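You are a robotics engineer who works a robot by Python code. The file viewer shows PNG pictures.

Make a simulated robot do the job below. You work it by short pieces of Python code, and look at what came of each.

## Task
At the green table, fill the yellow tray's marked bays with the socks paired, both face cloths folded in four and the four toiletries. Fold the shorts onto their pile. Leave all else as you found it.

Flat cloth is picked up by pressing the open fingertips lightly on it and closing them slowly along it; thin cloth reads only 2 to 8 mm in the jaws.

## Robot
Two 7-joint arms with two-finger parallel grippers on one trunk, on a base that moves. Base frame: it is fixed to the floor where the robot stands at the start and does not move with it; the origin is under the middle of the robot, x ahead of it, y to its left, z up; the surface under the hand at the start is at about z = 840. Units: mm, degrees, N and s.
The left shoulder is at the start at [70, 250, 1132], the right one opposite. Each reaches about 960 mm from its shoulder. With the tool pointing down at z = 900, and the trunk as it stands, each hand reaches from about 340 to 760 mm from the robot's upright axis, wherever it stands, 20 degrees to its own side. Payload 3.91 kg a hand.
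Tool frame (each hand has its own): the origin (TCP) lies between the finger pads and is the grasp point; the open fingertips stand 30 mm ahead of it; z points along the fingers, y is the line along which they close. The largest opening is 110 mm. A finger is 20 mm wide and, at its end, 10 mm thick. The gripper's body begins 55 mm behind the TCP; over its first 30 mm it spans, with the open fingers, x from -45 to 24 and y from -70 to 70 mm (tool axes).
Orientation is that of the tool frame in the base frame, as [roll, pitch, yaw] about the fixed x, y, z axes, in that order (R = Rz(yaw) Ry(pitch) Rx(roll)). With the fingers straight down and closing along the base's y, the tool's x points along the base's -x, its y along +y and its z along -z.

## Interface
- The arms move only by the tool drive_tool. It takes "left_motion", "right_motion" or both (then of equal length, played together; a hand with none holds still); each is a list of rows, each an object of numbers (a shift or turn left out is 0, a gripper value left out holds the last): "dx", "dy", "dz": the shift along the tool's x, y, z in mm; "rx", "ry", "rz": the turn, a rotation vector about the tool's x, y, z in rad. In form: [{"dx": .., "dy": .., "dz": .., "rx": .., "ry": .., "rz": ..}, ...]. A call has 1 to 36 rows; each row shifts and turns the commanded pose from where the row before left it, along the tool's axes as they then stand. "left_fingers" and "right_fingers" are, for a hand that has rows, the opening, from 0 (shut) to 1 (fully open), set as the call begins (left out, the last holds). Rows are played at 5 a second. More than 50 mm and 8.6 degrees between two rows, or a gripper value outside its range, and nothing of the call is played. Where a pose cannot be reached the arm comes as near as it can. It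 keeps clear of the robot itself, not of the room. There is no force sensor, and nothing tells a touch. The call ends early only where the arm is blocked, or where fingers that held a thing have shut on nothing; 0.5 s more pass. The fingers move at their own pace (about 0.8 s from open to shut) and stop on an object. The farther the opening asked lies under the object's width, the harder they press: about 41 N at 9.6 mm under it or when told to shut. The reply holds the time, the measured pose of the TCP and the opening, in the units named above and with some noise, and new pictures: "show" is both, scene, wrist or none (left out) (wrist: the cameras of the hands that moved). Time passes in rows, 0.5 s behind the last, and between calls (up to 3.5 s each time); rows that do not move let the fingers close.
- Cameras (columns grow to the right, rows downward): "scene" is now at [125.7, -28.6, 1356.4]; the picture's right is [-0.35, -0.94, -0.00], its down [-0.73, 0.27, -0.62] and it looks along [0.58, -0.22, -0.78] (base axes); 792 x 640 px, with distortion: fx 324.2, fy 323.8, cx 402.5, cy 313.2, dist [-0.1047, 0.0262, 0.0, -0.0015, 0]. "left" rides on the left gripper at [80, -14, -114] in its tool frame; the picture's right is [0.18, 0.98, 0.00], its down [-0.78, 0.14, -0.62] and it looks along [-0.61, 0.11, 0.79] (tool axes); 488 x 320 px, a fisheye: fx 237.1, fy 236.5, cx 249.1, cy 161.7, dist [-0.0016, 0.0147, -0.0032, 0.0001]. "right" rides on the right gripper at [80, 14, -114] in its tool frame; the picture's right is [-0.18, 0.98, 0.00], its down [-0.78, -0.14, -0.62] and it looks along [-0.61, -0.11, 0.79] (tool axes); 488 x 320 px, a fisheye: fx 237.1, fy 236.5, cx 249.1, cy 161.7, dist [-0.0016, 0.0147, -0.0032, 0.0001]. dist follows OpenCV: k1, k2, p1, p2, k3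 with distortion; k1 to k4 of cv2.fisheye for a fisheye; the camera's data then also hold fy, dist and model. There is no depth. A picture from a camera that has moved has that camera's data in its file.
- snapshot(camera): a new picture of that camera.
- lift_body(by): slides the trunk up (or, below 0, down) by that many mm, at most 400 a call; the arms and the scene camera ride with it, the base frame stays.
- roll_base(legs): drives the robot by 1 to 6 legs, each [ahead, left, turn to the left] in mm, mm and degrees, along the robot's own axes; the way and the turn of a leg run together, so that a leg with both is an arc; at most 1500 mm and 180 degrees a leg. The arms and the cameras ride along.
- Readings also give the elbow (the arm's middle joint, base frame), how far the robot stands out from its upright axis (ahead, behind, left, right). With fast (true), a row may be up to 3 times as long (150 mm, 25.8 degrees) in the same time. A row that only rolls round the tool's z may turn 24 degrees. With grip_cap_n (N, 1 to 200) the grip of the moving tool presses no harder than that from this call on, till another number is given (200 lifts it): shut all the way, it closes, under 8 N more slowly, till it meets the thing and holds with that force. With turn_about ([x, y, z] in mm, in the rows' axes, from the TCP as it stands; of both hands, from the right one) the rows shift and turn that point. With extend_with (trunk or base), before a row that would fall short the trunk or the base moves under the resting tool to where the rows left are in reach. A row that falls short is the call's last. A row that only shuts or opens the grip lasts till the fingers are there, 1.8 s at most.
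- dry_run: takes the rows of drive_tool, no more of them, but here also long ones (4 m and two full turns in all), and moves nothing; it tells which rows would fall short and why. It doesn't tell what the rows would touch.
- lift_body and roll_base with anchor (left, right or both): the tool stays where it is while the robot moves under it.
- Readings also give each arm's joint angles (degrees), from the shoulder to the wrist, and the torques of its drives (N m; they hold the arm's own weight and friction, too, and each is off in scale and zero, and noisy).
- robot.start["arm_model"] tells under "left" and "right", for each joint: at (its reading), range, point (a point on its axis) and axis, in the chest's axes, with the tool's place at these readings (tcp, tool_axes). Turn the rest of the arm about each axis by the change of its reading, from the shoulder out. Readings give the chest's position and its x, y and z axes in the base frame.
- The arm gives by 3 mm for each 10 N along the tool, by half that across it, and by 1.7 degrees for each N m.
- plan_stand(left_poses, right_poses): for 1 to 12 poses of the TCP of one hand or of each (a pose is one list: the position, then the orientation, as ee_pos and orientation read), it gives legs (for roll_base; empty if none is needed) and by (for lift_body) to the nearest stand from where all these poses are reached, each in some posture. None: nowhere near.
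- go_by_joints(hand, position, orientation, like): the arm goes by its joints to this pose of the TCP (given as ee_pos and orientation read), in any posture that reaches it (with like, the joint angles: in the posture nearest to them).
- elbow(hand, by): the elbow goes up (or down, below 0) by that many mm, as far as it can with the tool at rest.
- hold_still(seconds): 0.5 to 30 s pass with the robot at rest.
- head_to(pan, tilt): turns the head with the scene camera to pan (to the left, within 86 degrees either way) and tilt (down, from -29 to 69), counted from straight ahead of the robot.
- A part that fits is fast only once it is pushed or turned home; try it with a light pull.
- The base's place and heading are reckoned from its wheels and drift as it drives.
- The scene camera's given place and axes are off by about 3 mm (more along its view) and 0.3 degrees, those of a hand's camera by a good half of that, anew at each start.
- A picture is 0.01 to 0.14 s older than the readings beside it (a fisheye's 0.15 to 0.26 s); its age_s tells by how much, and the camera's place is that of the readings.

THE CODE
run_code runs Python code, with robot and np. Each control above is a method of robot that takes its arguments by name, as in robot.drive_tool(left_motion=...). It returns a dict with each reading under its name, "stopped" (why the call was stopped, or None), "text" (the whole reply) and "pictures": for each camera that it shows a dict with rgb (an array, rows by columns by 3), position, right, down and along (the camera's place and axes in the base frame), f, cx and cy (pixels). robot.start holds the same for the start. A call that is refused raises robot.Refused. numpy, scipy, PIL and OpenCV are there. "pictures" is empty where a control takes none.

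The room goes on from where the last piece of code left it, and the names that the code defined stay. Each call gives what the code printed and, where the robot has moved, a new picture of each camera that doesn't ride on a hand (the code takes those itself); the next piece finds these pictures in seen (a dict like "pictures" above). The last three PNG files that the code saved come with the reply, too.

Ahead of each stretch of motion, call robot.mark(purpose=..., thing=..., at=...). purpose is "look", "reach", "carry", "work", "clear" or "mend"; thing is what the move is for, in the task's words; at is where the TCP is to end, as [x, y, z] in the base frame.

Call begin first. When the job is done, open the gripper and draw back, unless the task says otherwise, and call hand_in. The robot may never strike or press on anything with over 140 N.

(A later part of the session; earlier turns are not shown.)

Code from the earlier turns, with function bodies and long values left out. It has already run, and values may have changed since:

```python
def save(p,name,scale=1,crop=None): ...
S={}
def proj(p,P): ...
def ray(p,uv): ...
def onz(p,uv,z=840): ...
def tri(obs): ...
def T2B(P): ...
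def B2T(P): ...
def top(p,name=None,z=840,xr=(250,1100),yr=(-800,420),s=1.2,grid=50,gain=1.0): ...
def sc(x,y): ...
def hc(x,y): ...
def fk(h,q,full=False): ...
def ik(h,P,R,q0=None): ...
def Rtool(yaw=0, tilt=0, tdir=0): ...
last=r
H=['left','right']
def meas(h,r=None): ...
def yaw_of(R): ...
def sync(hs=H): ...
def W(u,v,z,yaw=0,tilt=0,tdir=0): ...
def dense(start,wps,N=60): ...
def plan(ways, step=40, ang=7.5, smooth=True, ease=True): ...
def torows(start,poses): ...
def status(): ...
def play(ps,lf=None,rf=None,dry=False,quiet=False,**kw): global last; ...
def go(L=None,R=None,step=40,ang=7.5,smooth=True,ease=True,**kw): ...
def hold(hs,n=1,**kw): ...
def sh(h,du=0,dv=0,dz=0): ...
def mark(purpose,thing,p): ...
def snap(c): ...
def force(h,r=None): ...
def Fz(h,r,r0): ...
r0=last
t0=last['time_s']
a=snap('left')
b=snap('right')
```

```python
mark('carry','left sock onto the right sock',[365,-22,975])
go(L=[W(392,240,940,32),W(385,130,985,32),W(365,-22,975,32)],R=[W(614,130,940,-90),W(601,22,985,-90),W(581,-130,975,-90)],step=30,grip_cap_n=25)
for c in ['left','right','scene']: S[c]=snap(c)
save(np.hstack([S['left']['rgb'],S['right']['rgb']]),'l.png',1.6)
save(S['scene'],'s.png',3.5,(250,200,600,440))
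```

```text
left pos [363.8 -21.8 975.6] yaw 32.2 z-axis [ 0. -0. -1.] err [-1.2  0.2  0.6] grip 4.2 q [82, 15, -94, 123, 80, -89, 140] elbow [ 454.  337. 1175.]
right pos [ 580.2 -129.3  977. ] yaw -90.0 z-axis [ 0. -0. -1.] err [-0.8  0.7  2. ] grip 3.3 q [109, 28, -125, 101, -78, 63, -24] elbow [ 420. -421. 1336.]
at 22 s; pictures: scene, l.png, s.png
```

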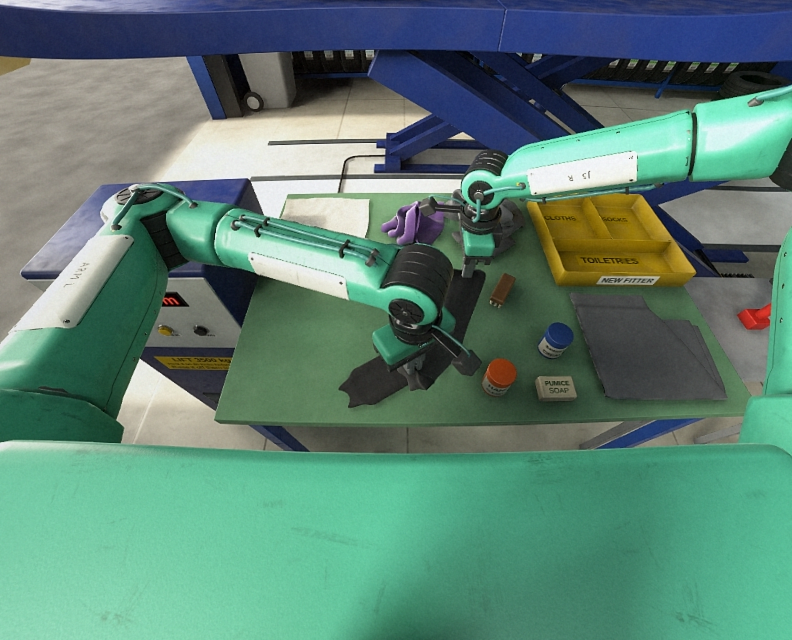

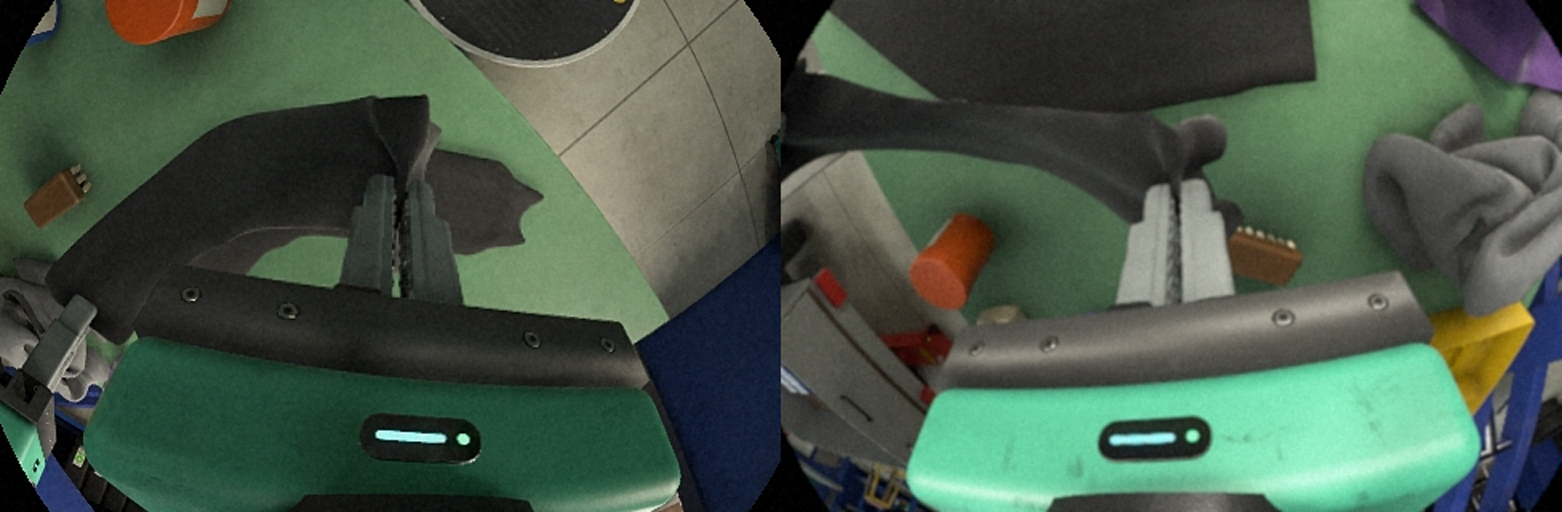

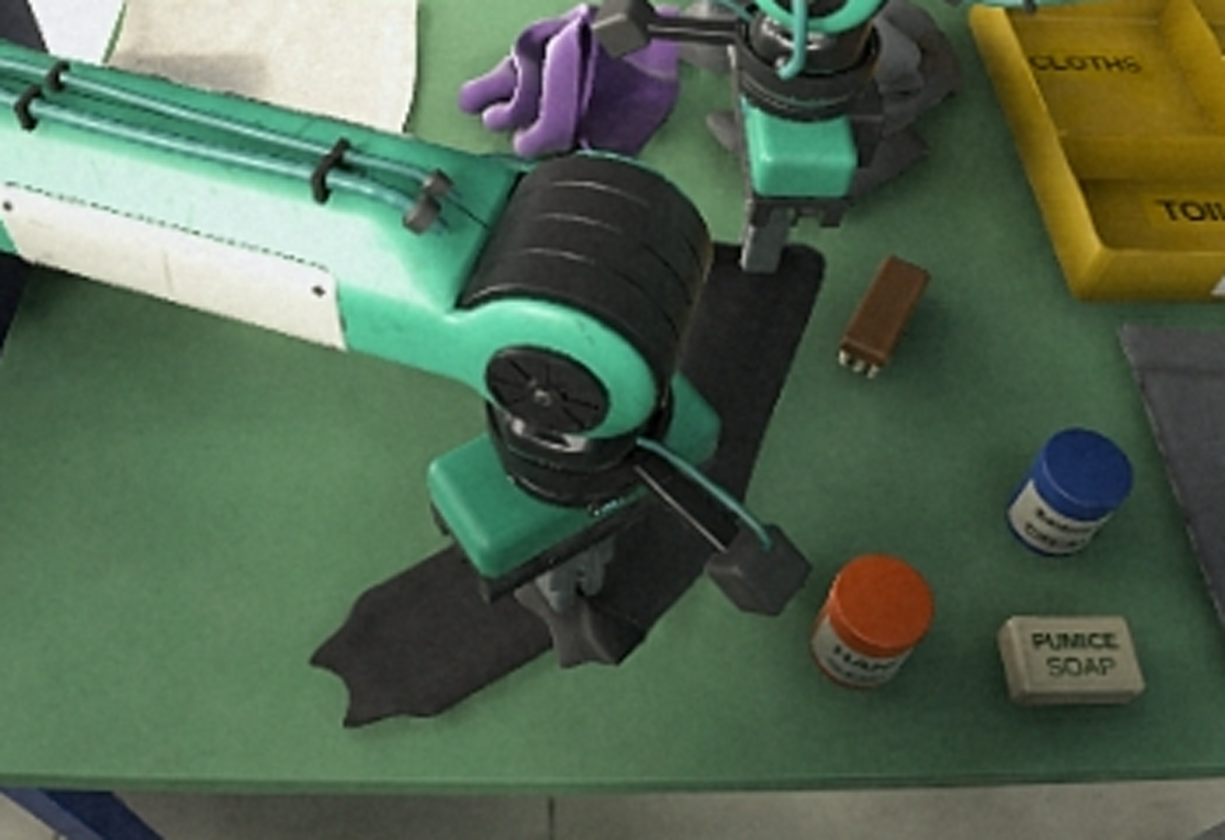

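```python
def onplane(p,uv,P0,n):
    d=B2T(ray(p,uv)); o=B2T(p['position']); t=((np.array(P0)-o)@n)/(d@n); return o+d*t[:,None]
al=np.array([.894,-.447,0]);e=np.array([-.447,-.894,0]);g=np.array([365,-22,945.])
for a in [100,120,140]:
    X=onplane(S['left'],[(215/1.6,130/1.6)],g+al*a,al)[0];print(a,X.round(),((X-g)@e).round(),proj(S['scene'],T2B(X)[None]),proj(S['right'],T2B(X)[None])*1.6+[781,0])
top(S['right'],'r.png',xr=(400,760),yr=(-200,100),s=2.5,z=841,gain=1.5)
top(S['left'],'l.png',xr=(280,560),yr=(-200,200),s=2.5,z=841,gain=1.5)
```

```text
100 [ 429. -118.  878.] 57.0 [[463.40146497 354.04190203]] [[959.28702666 178.34818675]]
120 [ 448. -124.  845.] 54.0 [[463.12151744 353.1491998 ]] [[1002.47806722  160.1422255 ]]
140 [ 467. -130.  813.] 51.0 [[462.87081855 352.35001345]] [[1040.76761597  145.34709167]]
at 22 s; pictures: r.png, l.png
```

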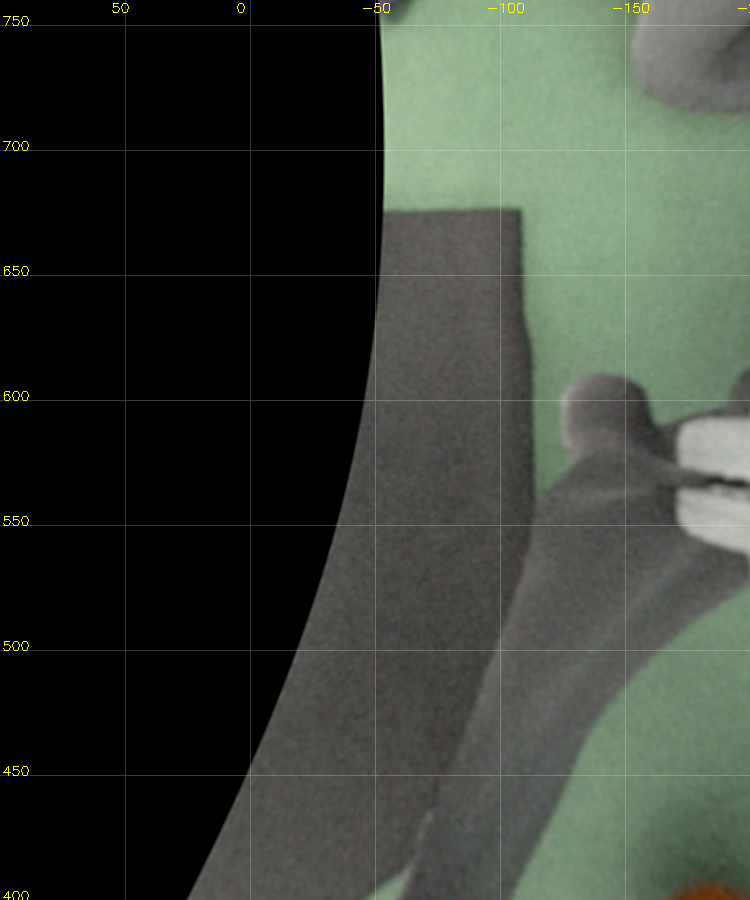

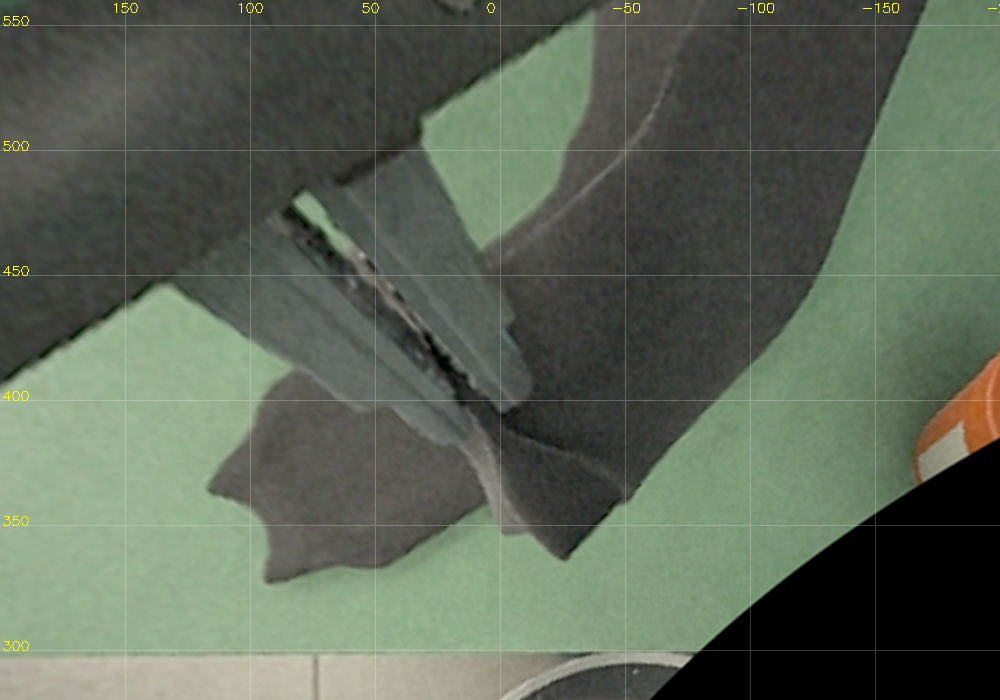

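```python
def Wt(u,v,z,yaw=0,tilt=0,tdir=0):
    R=Rtool(yaw,tilt,tdir); return (np.array([u,v,z],float)-30*R[:,2],R)
def tip(h): p,R=meas(h); return p+30*R[:,2]
Lf=np.array([397,37.5,840.]);Rf=np.array([617,-70,838.5])
Lw=[];Rw=[]
for off,hh,tl in [(50,72,28),(28,50,30),(10,26,28),(2,10,15),(0,4,0)]:
    Lw.append(Wt(*(Lf+e*off+[0,0,hh]),32,tl,122)); Rw.append(Wt(*(Rf+e*off+[0,0,hh]),-90,tl*.8,0))
mark('carry','left sock onto the right sock',Lw[-1])
if go(L=Lw,R=Rw,step=16,ang=6,dry=True): go(L=Lw,R=Rw,step=16,ang=6)
def look(sc=(250,200,600,440),k=3.5):
    for c in ['left','right','scene']: S[c]=snap(c)
    save(np.hstack([S['left']['rgb'],S['right']['rgb']]),'l.png',1.6)
    save(S['scene'],'s.png',k,sc)
look()
```

```text
15 rows: left hand would fall short: row 6, 7 (row 6: the arm would meet the other arm; short by 3.0 mm and 1.0 degrees; another posture of the arm reaches the last pose; with extend_with the robot looks for a place from which the rows are in reach)
at 22 s; pictures: scene, l.png, s.png
```

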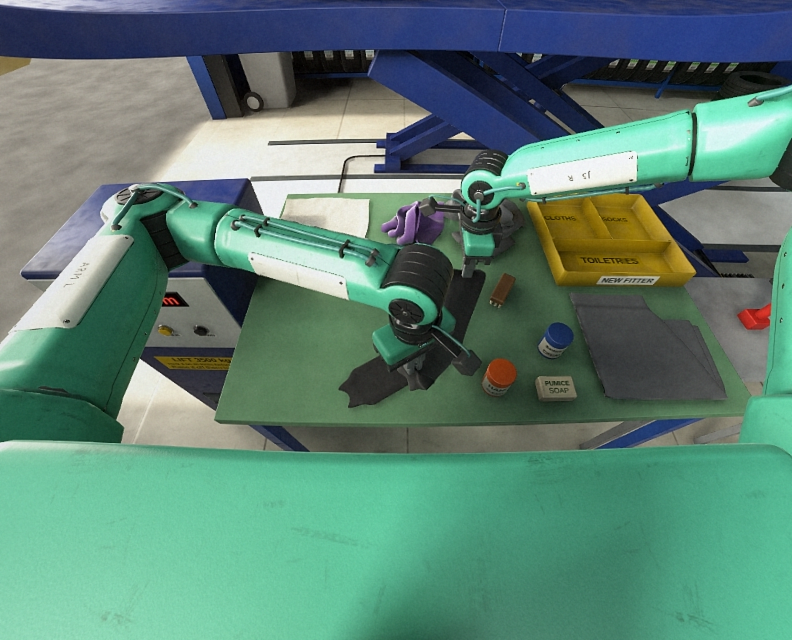

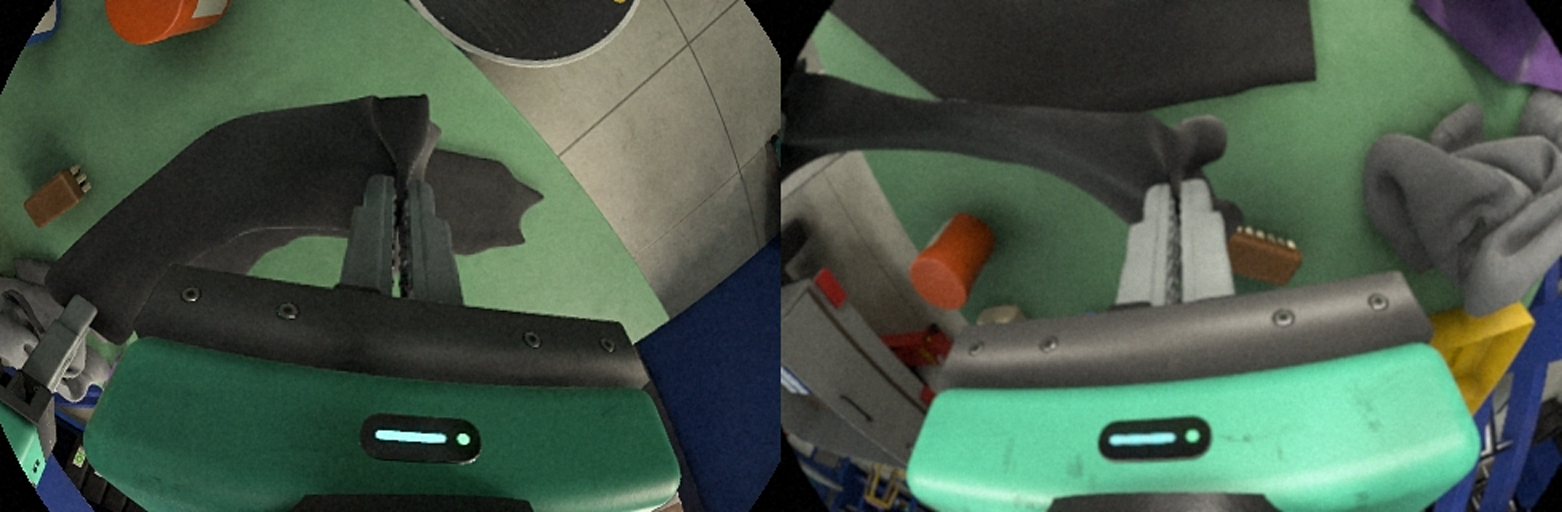

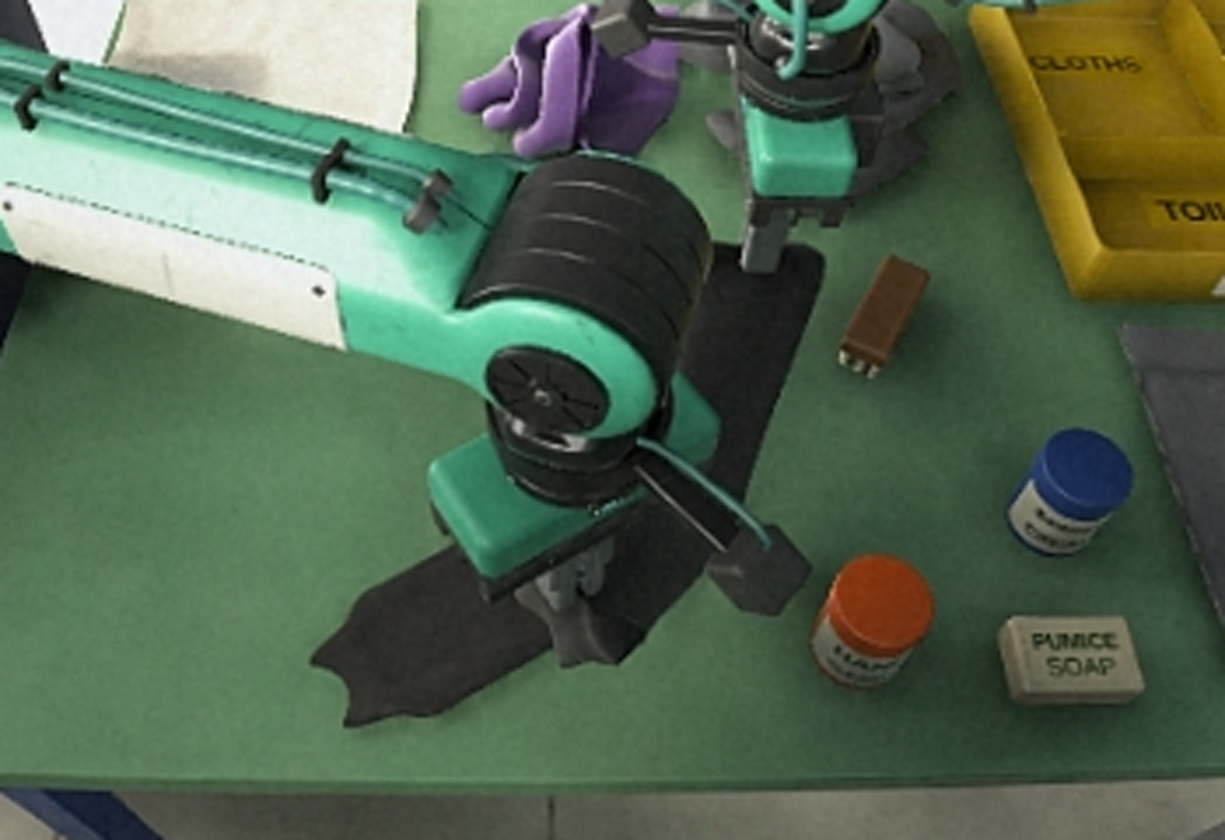

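```python
Lw=[];Rw=[]
for off,hh,tl in [(50,72,24),(28,50,27),(10,26,25),(2,10,13),(0,4,0)]:
    Lw.append(Wt(*(Lf+e*off+[0,0,hh]),32,tl,122)); Rw.append(Wt(*(Rf+e*off+[0,0,hh]),-90,0,0))
if go(L=Lw,R=Rw,step=16,ang=6,dry=True): go(L=Lw,R=Rw,step=16,ang=6)
look()
```

```text
14 rows: every row is in reach
left pos [395.2  38.8 875.5] yaw 31.8 z-axis [ 0. -0. -1.] err [-1.8  1.3  1.5] grip 4.1 q [77, 24, -105, 120, 69, -79, 131] elbow [ 429.  399. 1145.]
right pos [616.  -69.2 874.6] yaw -90.0 z-axis [ 0. -0. -1.] err [-1.   0.8  2.1] grip 3.3 q [96, 17, -125, 86, -81, 57, -25] elbow [ 460. -344. 1263.]
at 26 s; pictures: scene, l.png, s.png
```

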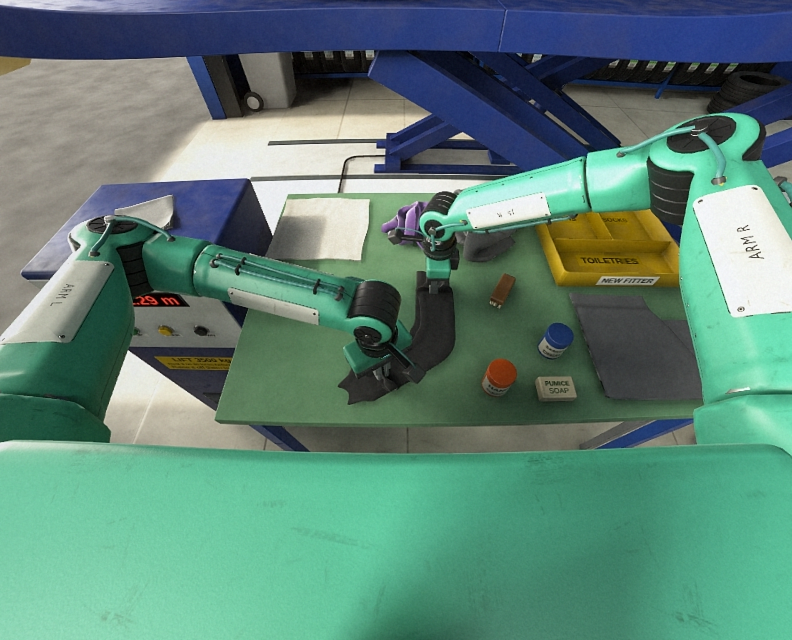

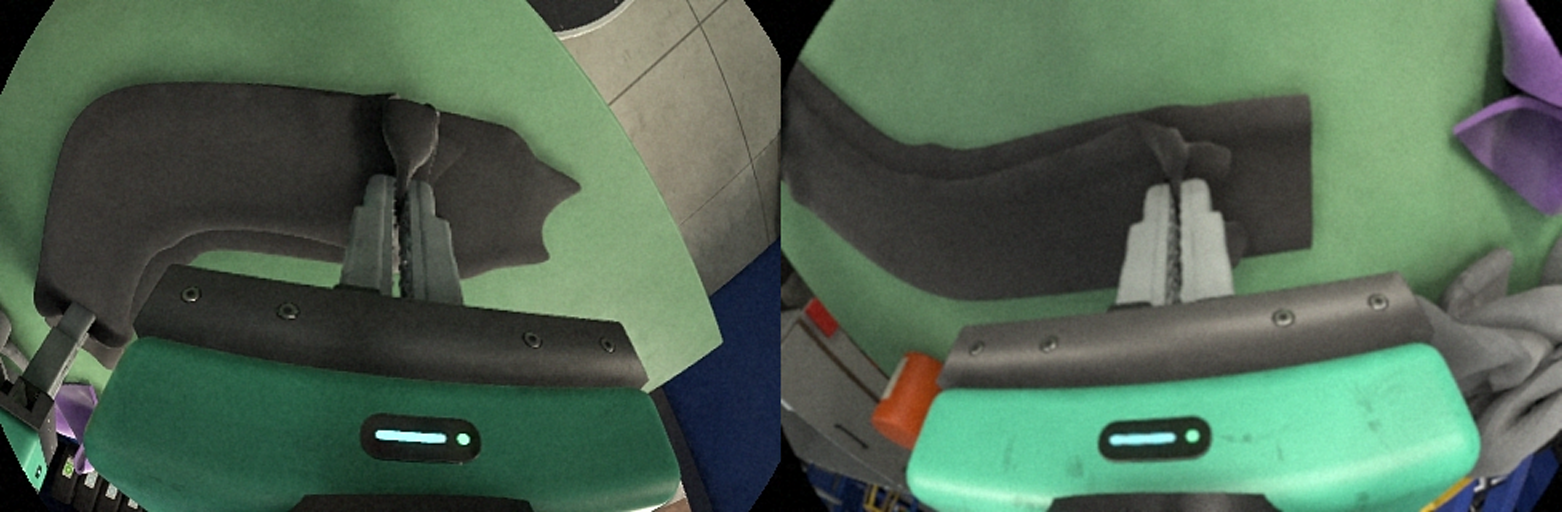

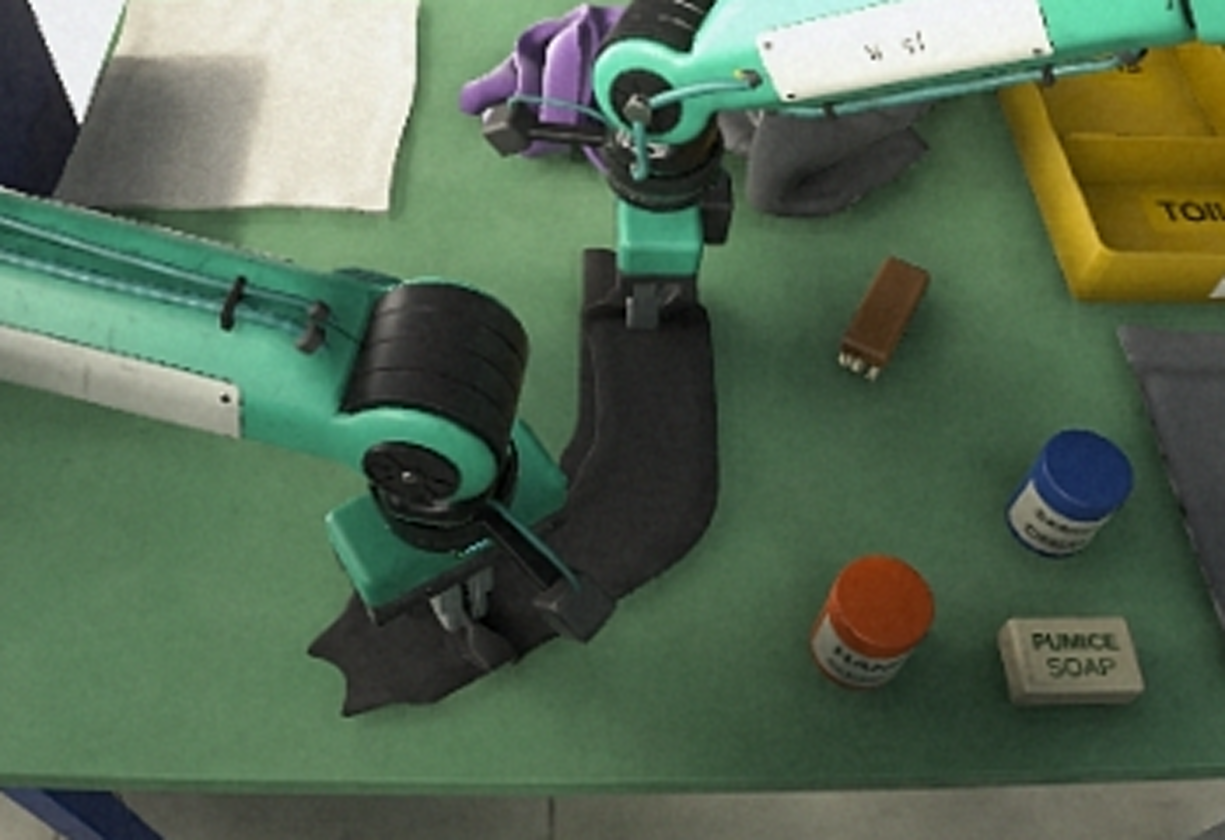

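```python
mark('clear','socks',[385,57,872])
td=np.array([-.53,.85,0])
go(L=[Wt(*(Lf+td*8+[0,0,2.5]),32)],R=[Wt(*(Rf+[8,0,2.5]),-90)],lf=20,rf=20,quiet=True)
go(L=[Wt(*(Lf+td*22+[0,0,2.5]),32)],R=[Wt(*(Rf+[21,0,2.5]),-90)],lf=48,rf=46)
look()
```

```text
left pos [384.2  57.3 873.5] yaw 31.9 z-axis [-0.  0. -1.] err [-1.1  1.1  1. ] grip 48.1 q [77, 27, -106, 123, 68, -79, 131] elbow [ 421.  418. 1144.]
right pos [637.7 -69.5 872.8] yaw -90.1 z-axis [-0. -0. -1.] err [-0.3  0.5  1.8] grip 46.3 q [95, 16, -124, 81, -79, 59, -29] elbow [ 463. -338. 1254.]
at 27 s; pictures: scene, l.png, s.png
```

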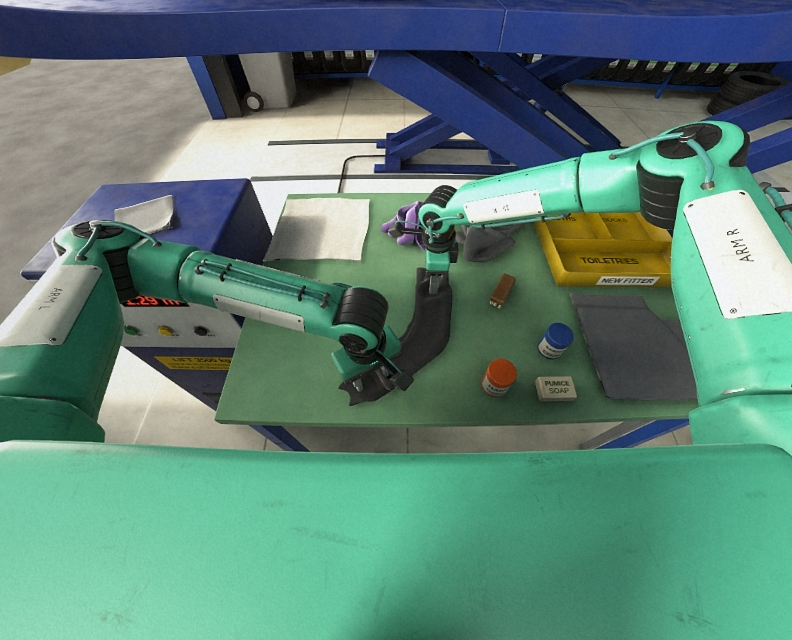

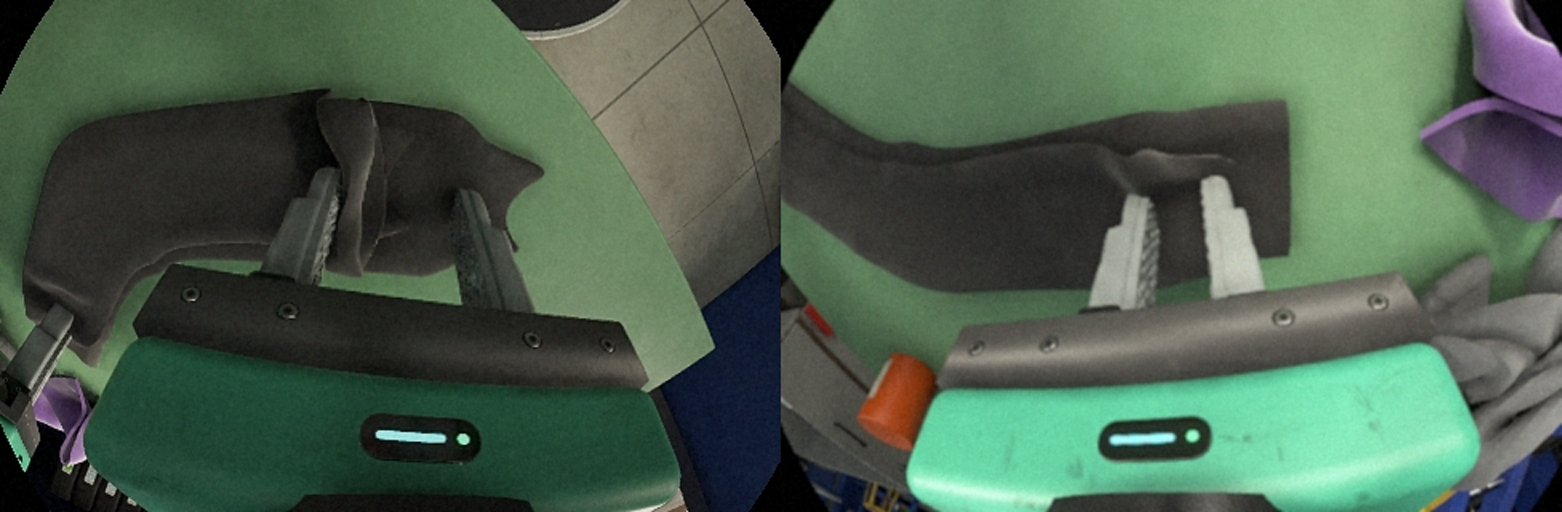

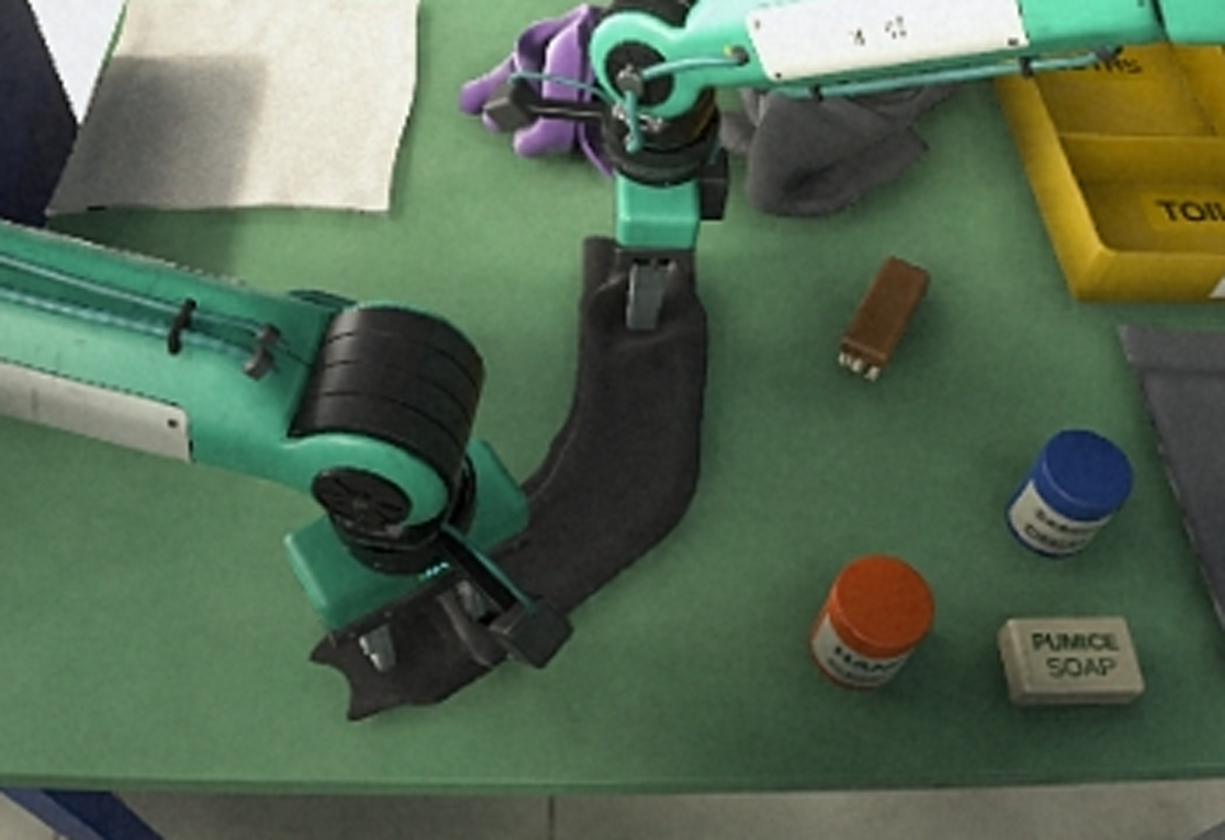

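```python
mark('clear','socks',[385,57,915])
go(L=[sh('left',dz=42)],R=[sh('right',dz=42)],step=25)
look()
a=top(S['left'],xr=(290,520),yr=(-100,150),s=3,z=843,gain=1.7);b=top(S['right'],xr=(520,750),yr=(-180,50),s=3,z=843,gain=1.7)
save(np.hstack([a,b]),'r.png')
```

```text
left pos [384.3  57.7 916. ] yaw 31.9 z-axis [-0.  0. -1.] err [-1.1  1.5  1.5] grip 48.1 q [81, 27, -103, 126, 73, -81, 132] elbow [ 425.  420. 1170.]
right pos [637.3 -68.9 914.1] yaw -90.0 z-axis [-0. -0. -1.] err [-0.7  1.1  1.1] grip 46.4 q [99, 17, -123, 83, -77, 61, -29] elbow [ 458. -345. 1282.]
at 28 s; pictures: scene, l.png, s.png, r.png
```

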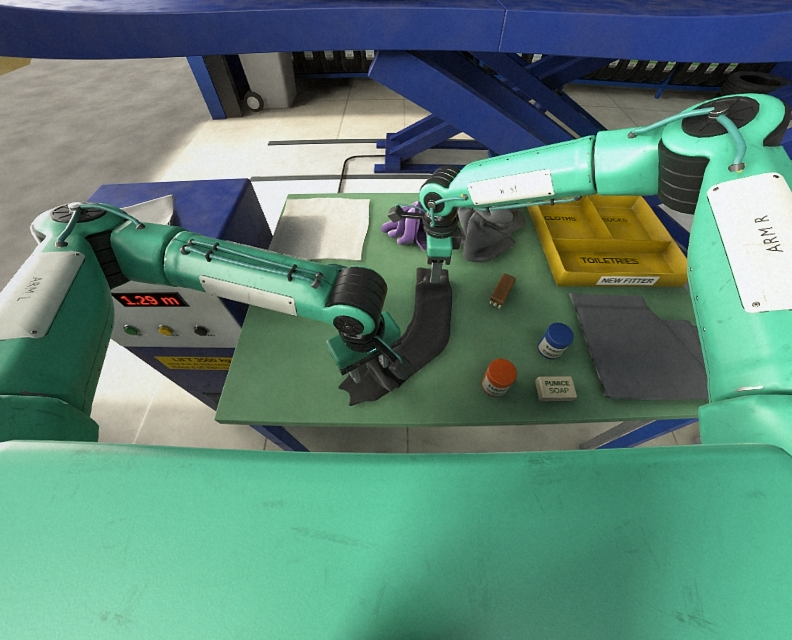

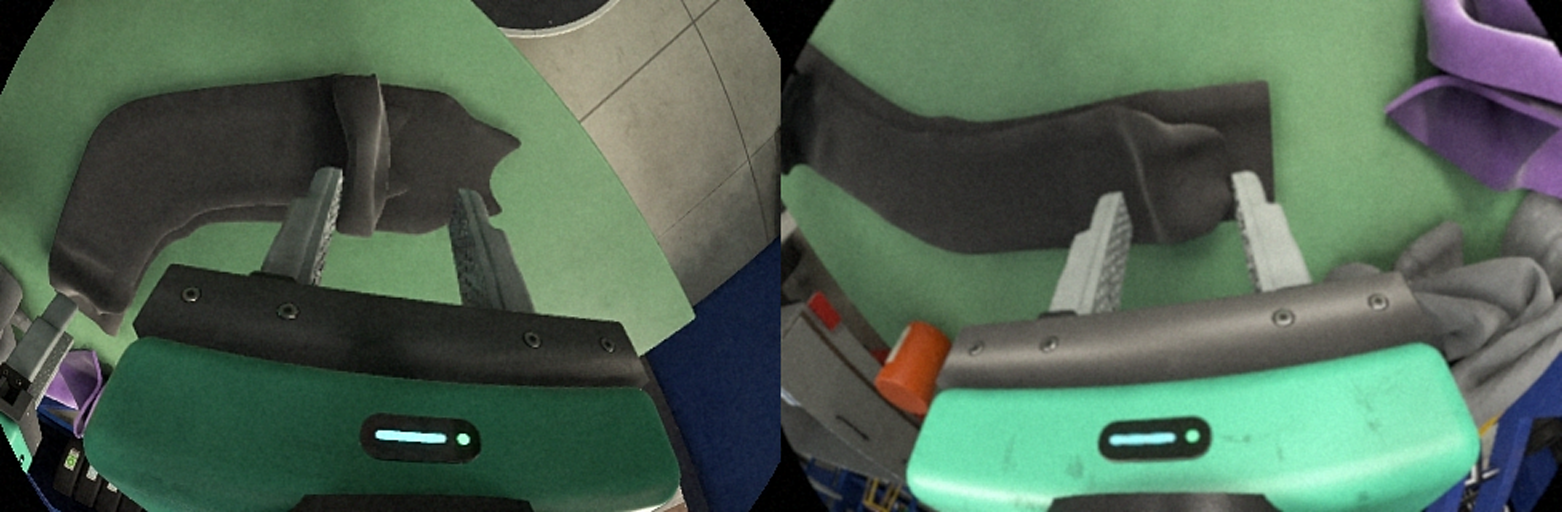

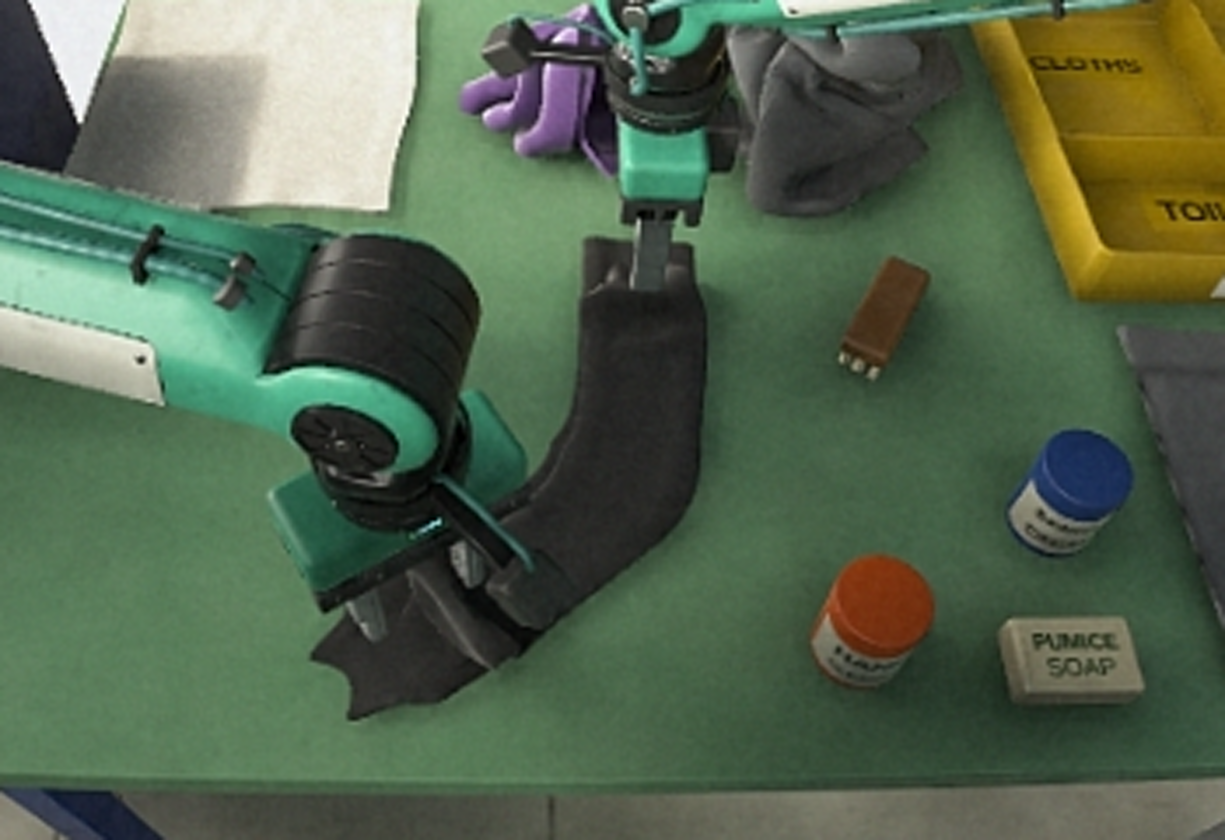

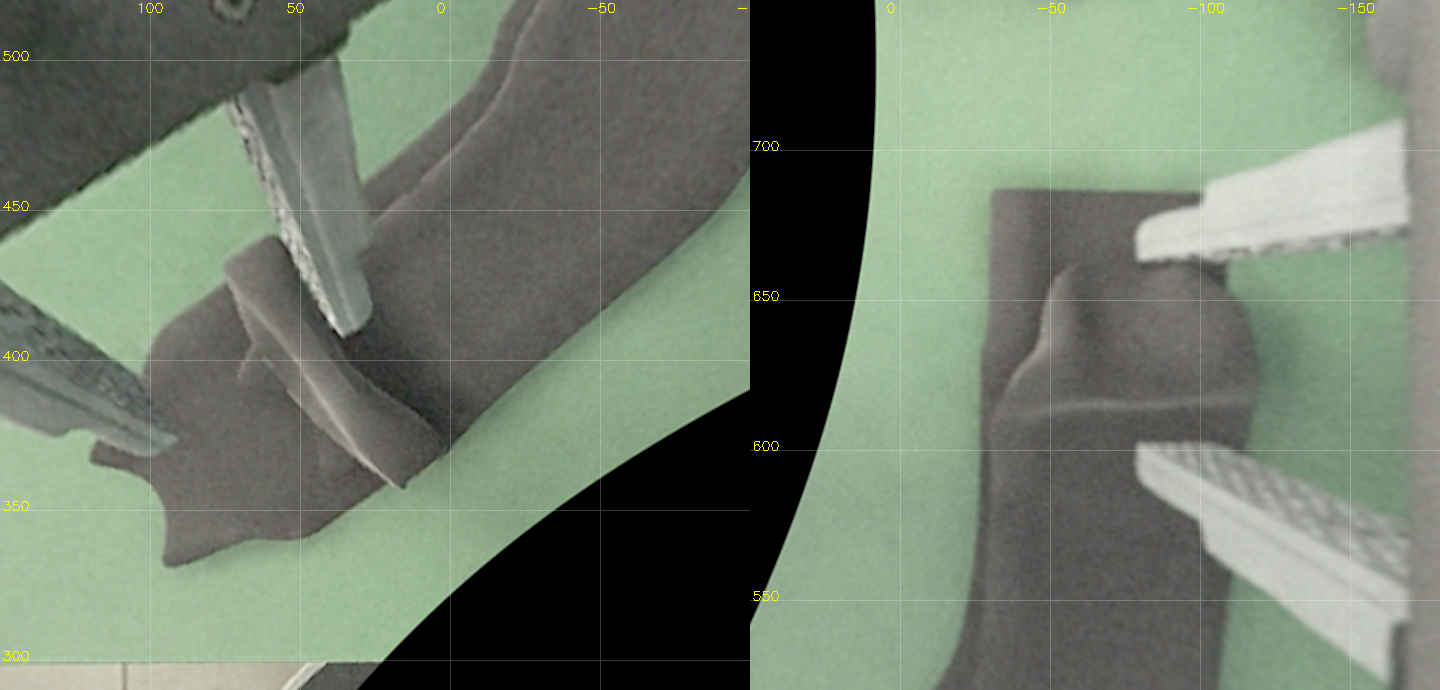

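```python
status()
def avg(c,n=6):
    ps=[snap(c) for i in range(n)]; p=dict(ps[-1]); p['rgb']=np.mean([q['rgb'].astype(float) for q in ps],0).round().astype(np.uint8); return p
def gam(im,g): return (255*(im/255.)**(1/g)).astype(np.uint8)
for c in ['left','right','scene']: S[c]=avg(c)
def stretch(im,lo=20,hi=150): return np.clip((im.astype(float)-lo)*255/(hi-lo),0,255).astype(np.uint8)
save(stretch(S['left']['rgb'],20,130),'l.png',7,(170,30,340,165))
save(stretch(S['right']['rgb'],20,140),'r.png',7,(170,30,340,175))
save(stretch(S['scene']['rgb'],10,110),'s.png',11,(330,345,430,415))
```

```text
left pos [384.3  57.7 916. ] yaw 31.9 z-axis [-0.  0. -1.] err [-1.1  1.5  1.5] grip 48.1 q [81, 27, -103, 126, 73, -81, 132] elbow [ 425.  420. 1170.]
right pos [637.3 -68.9 914.1] yaw -90.0 z-axis [-0. -0. -1.] err [-0.7  1.1  1.1] grip 46.4 q [99, 17, -123, 83, -77, 61, -29] elbow [ 458. -345. 1282.]
at 28 s; pictures: l.png, r.png, s.png
```

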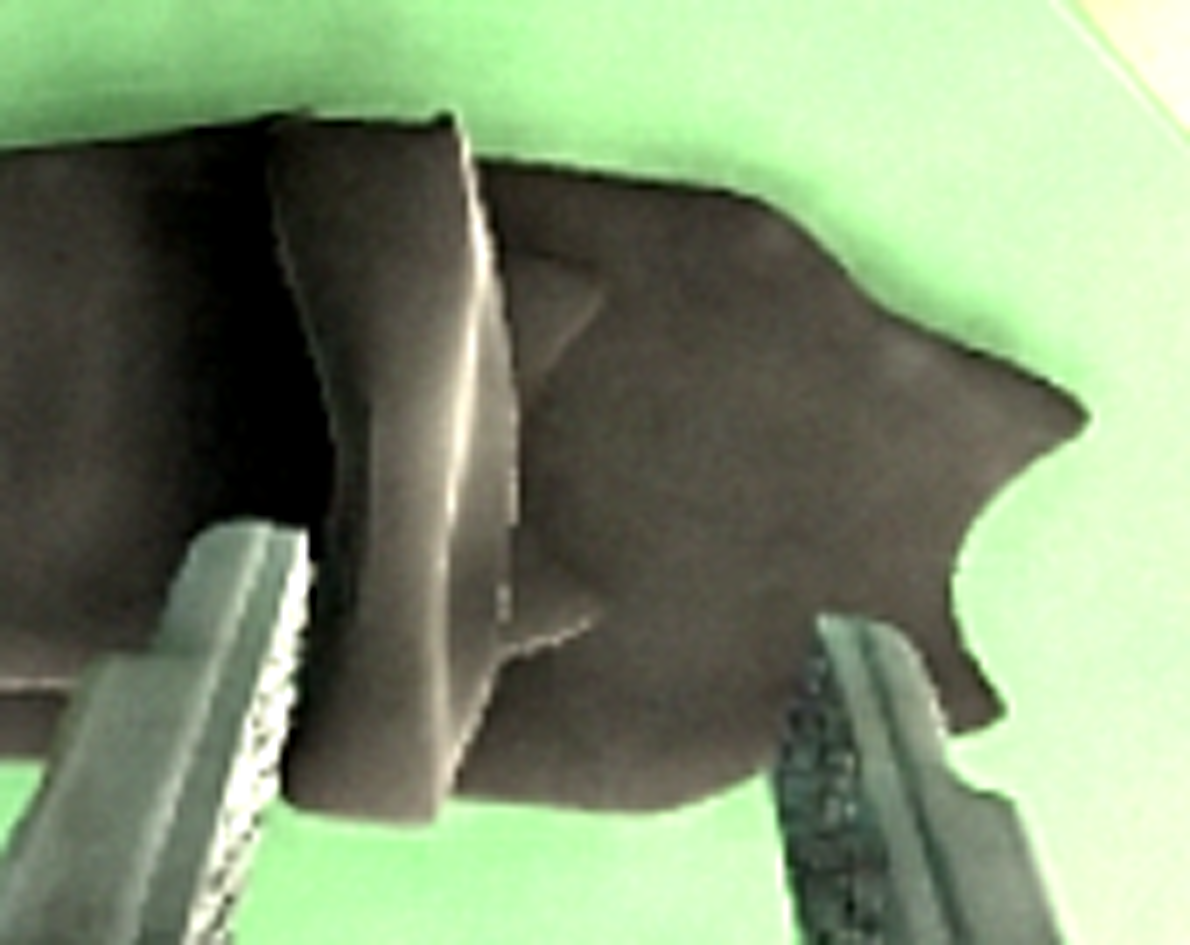

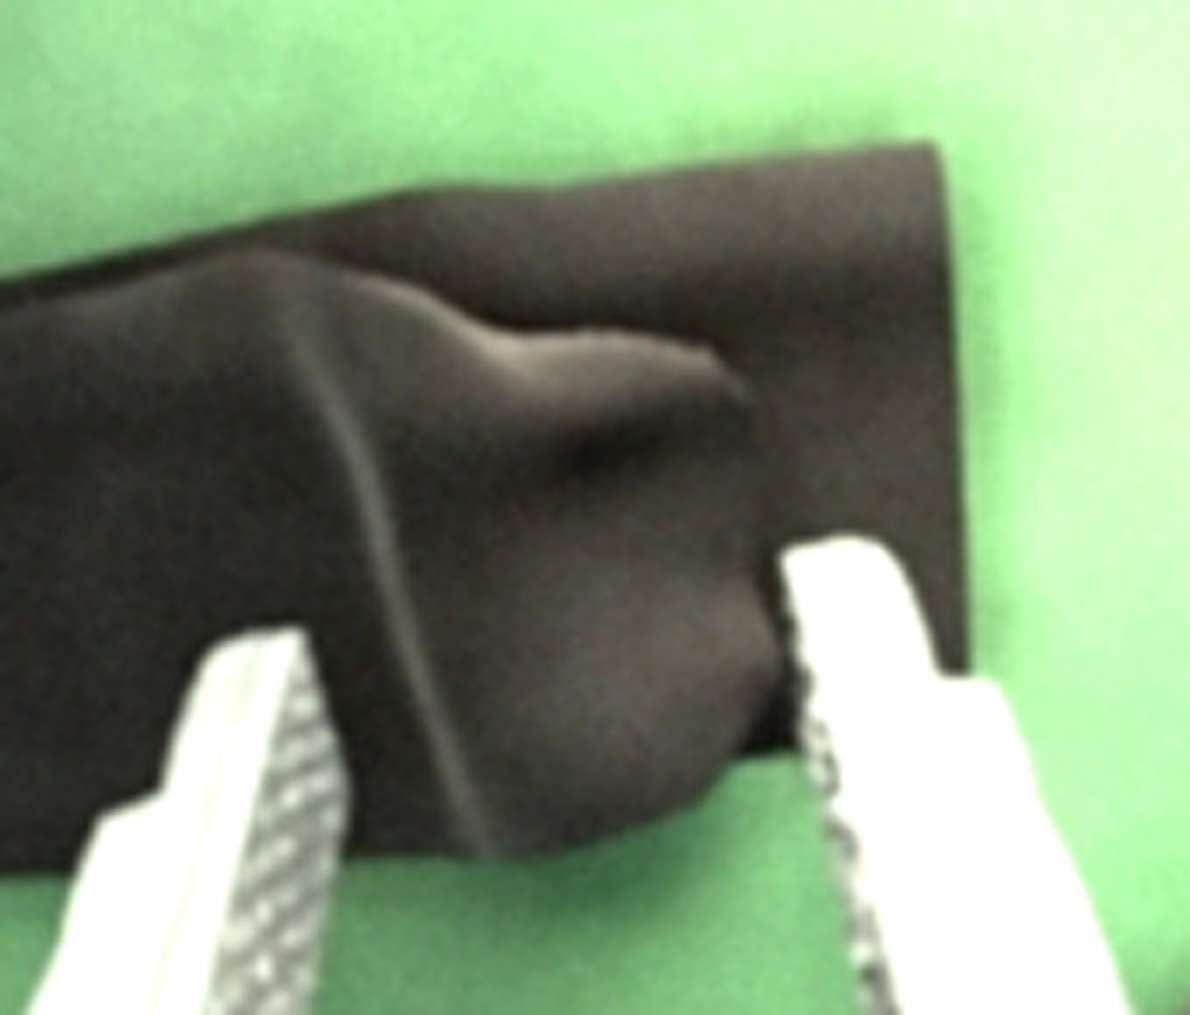

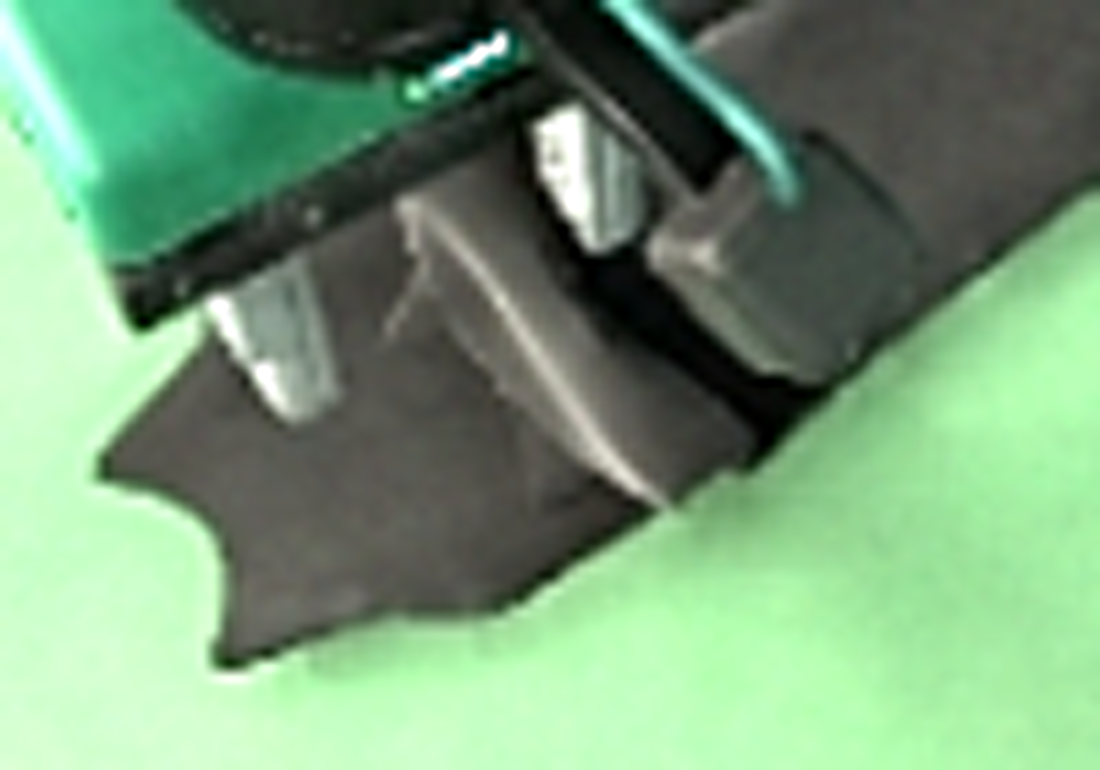

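```python
a=top(S['scene'],xr=(300,720),yr=(-150,150),s=2.2,z=843,gain=1.7)
b=top(S['left'],xr=(300,720),yr=(-150,150),s=2.2,z=843,gain=1.7)
save(np.hstack([a,b]),'l.png')
save(S['a'],'s.png',7,(515,180,705,295))
save(S['right_look'],'r.png',7,(235,198,420,312))
```

```text
at 28 s; pictures: l.png, s.png, r.png
```

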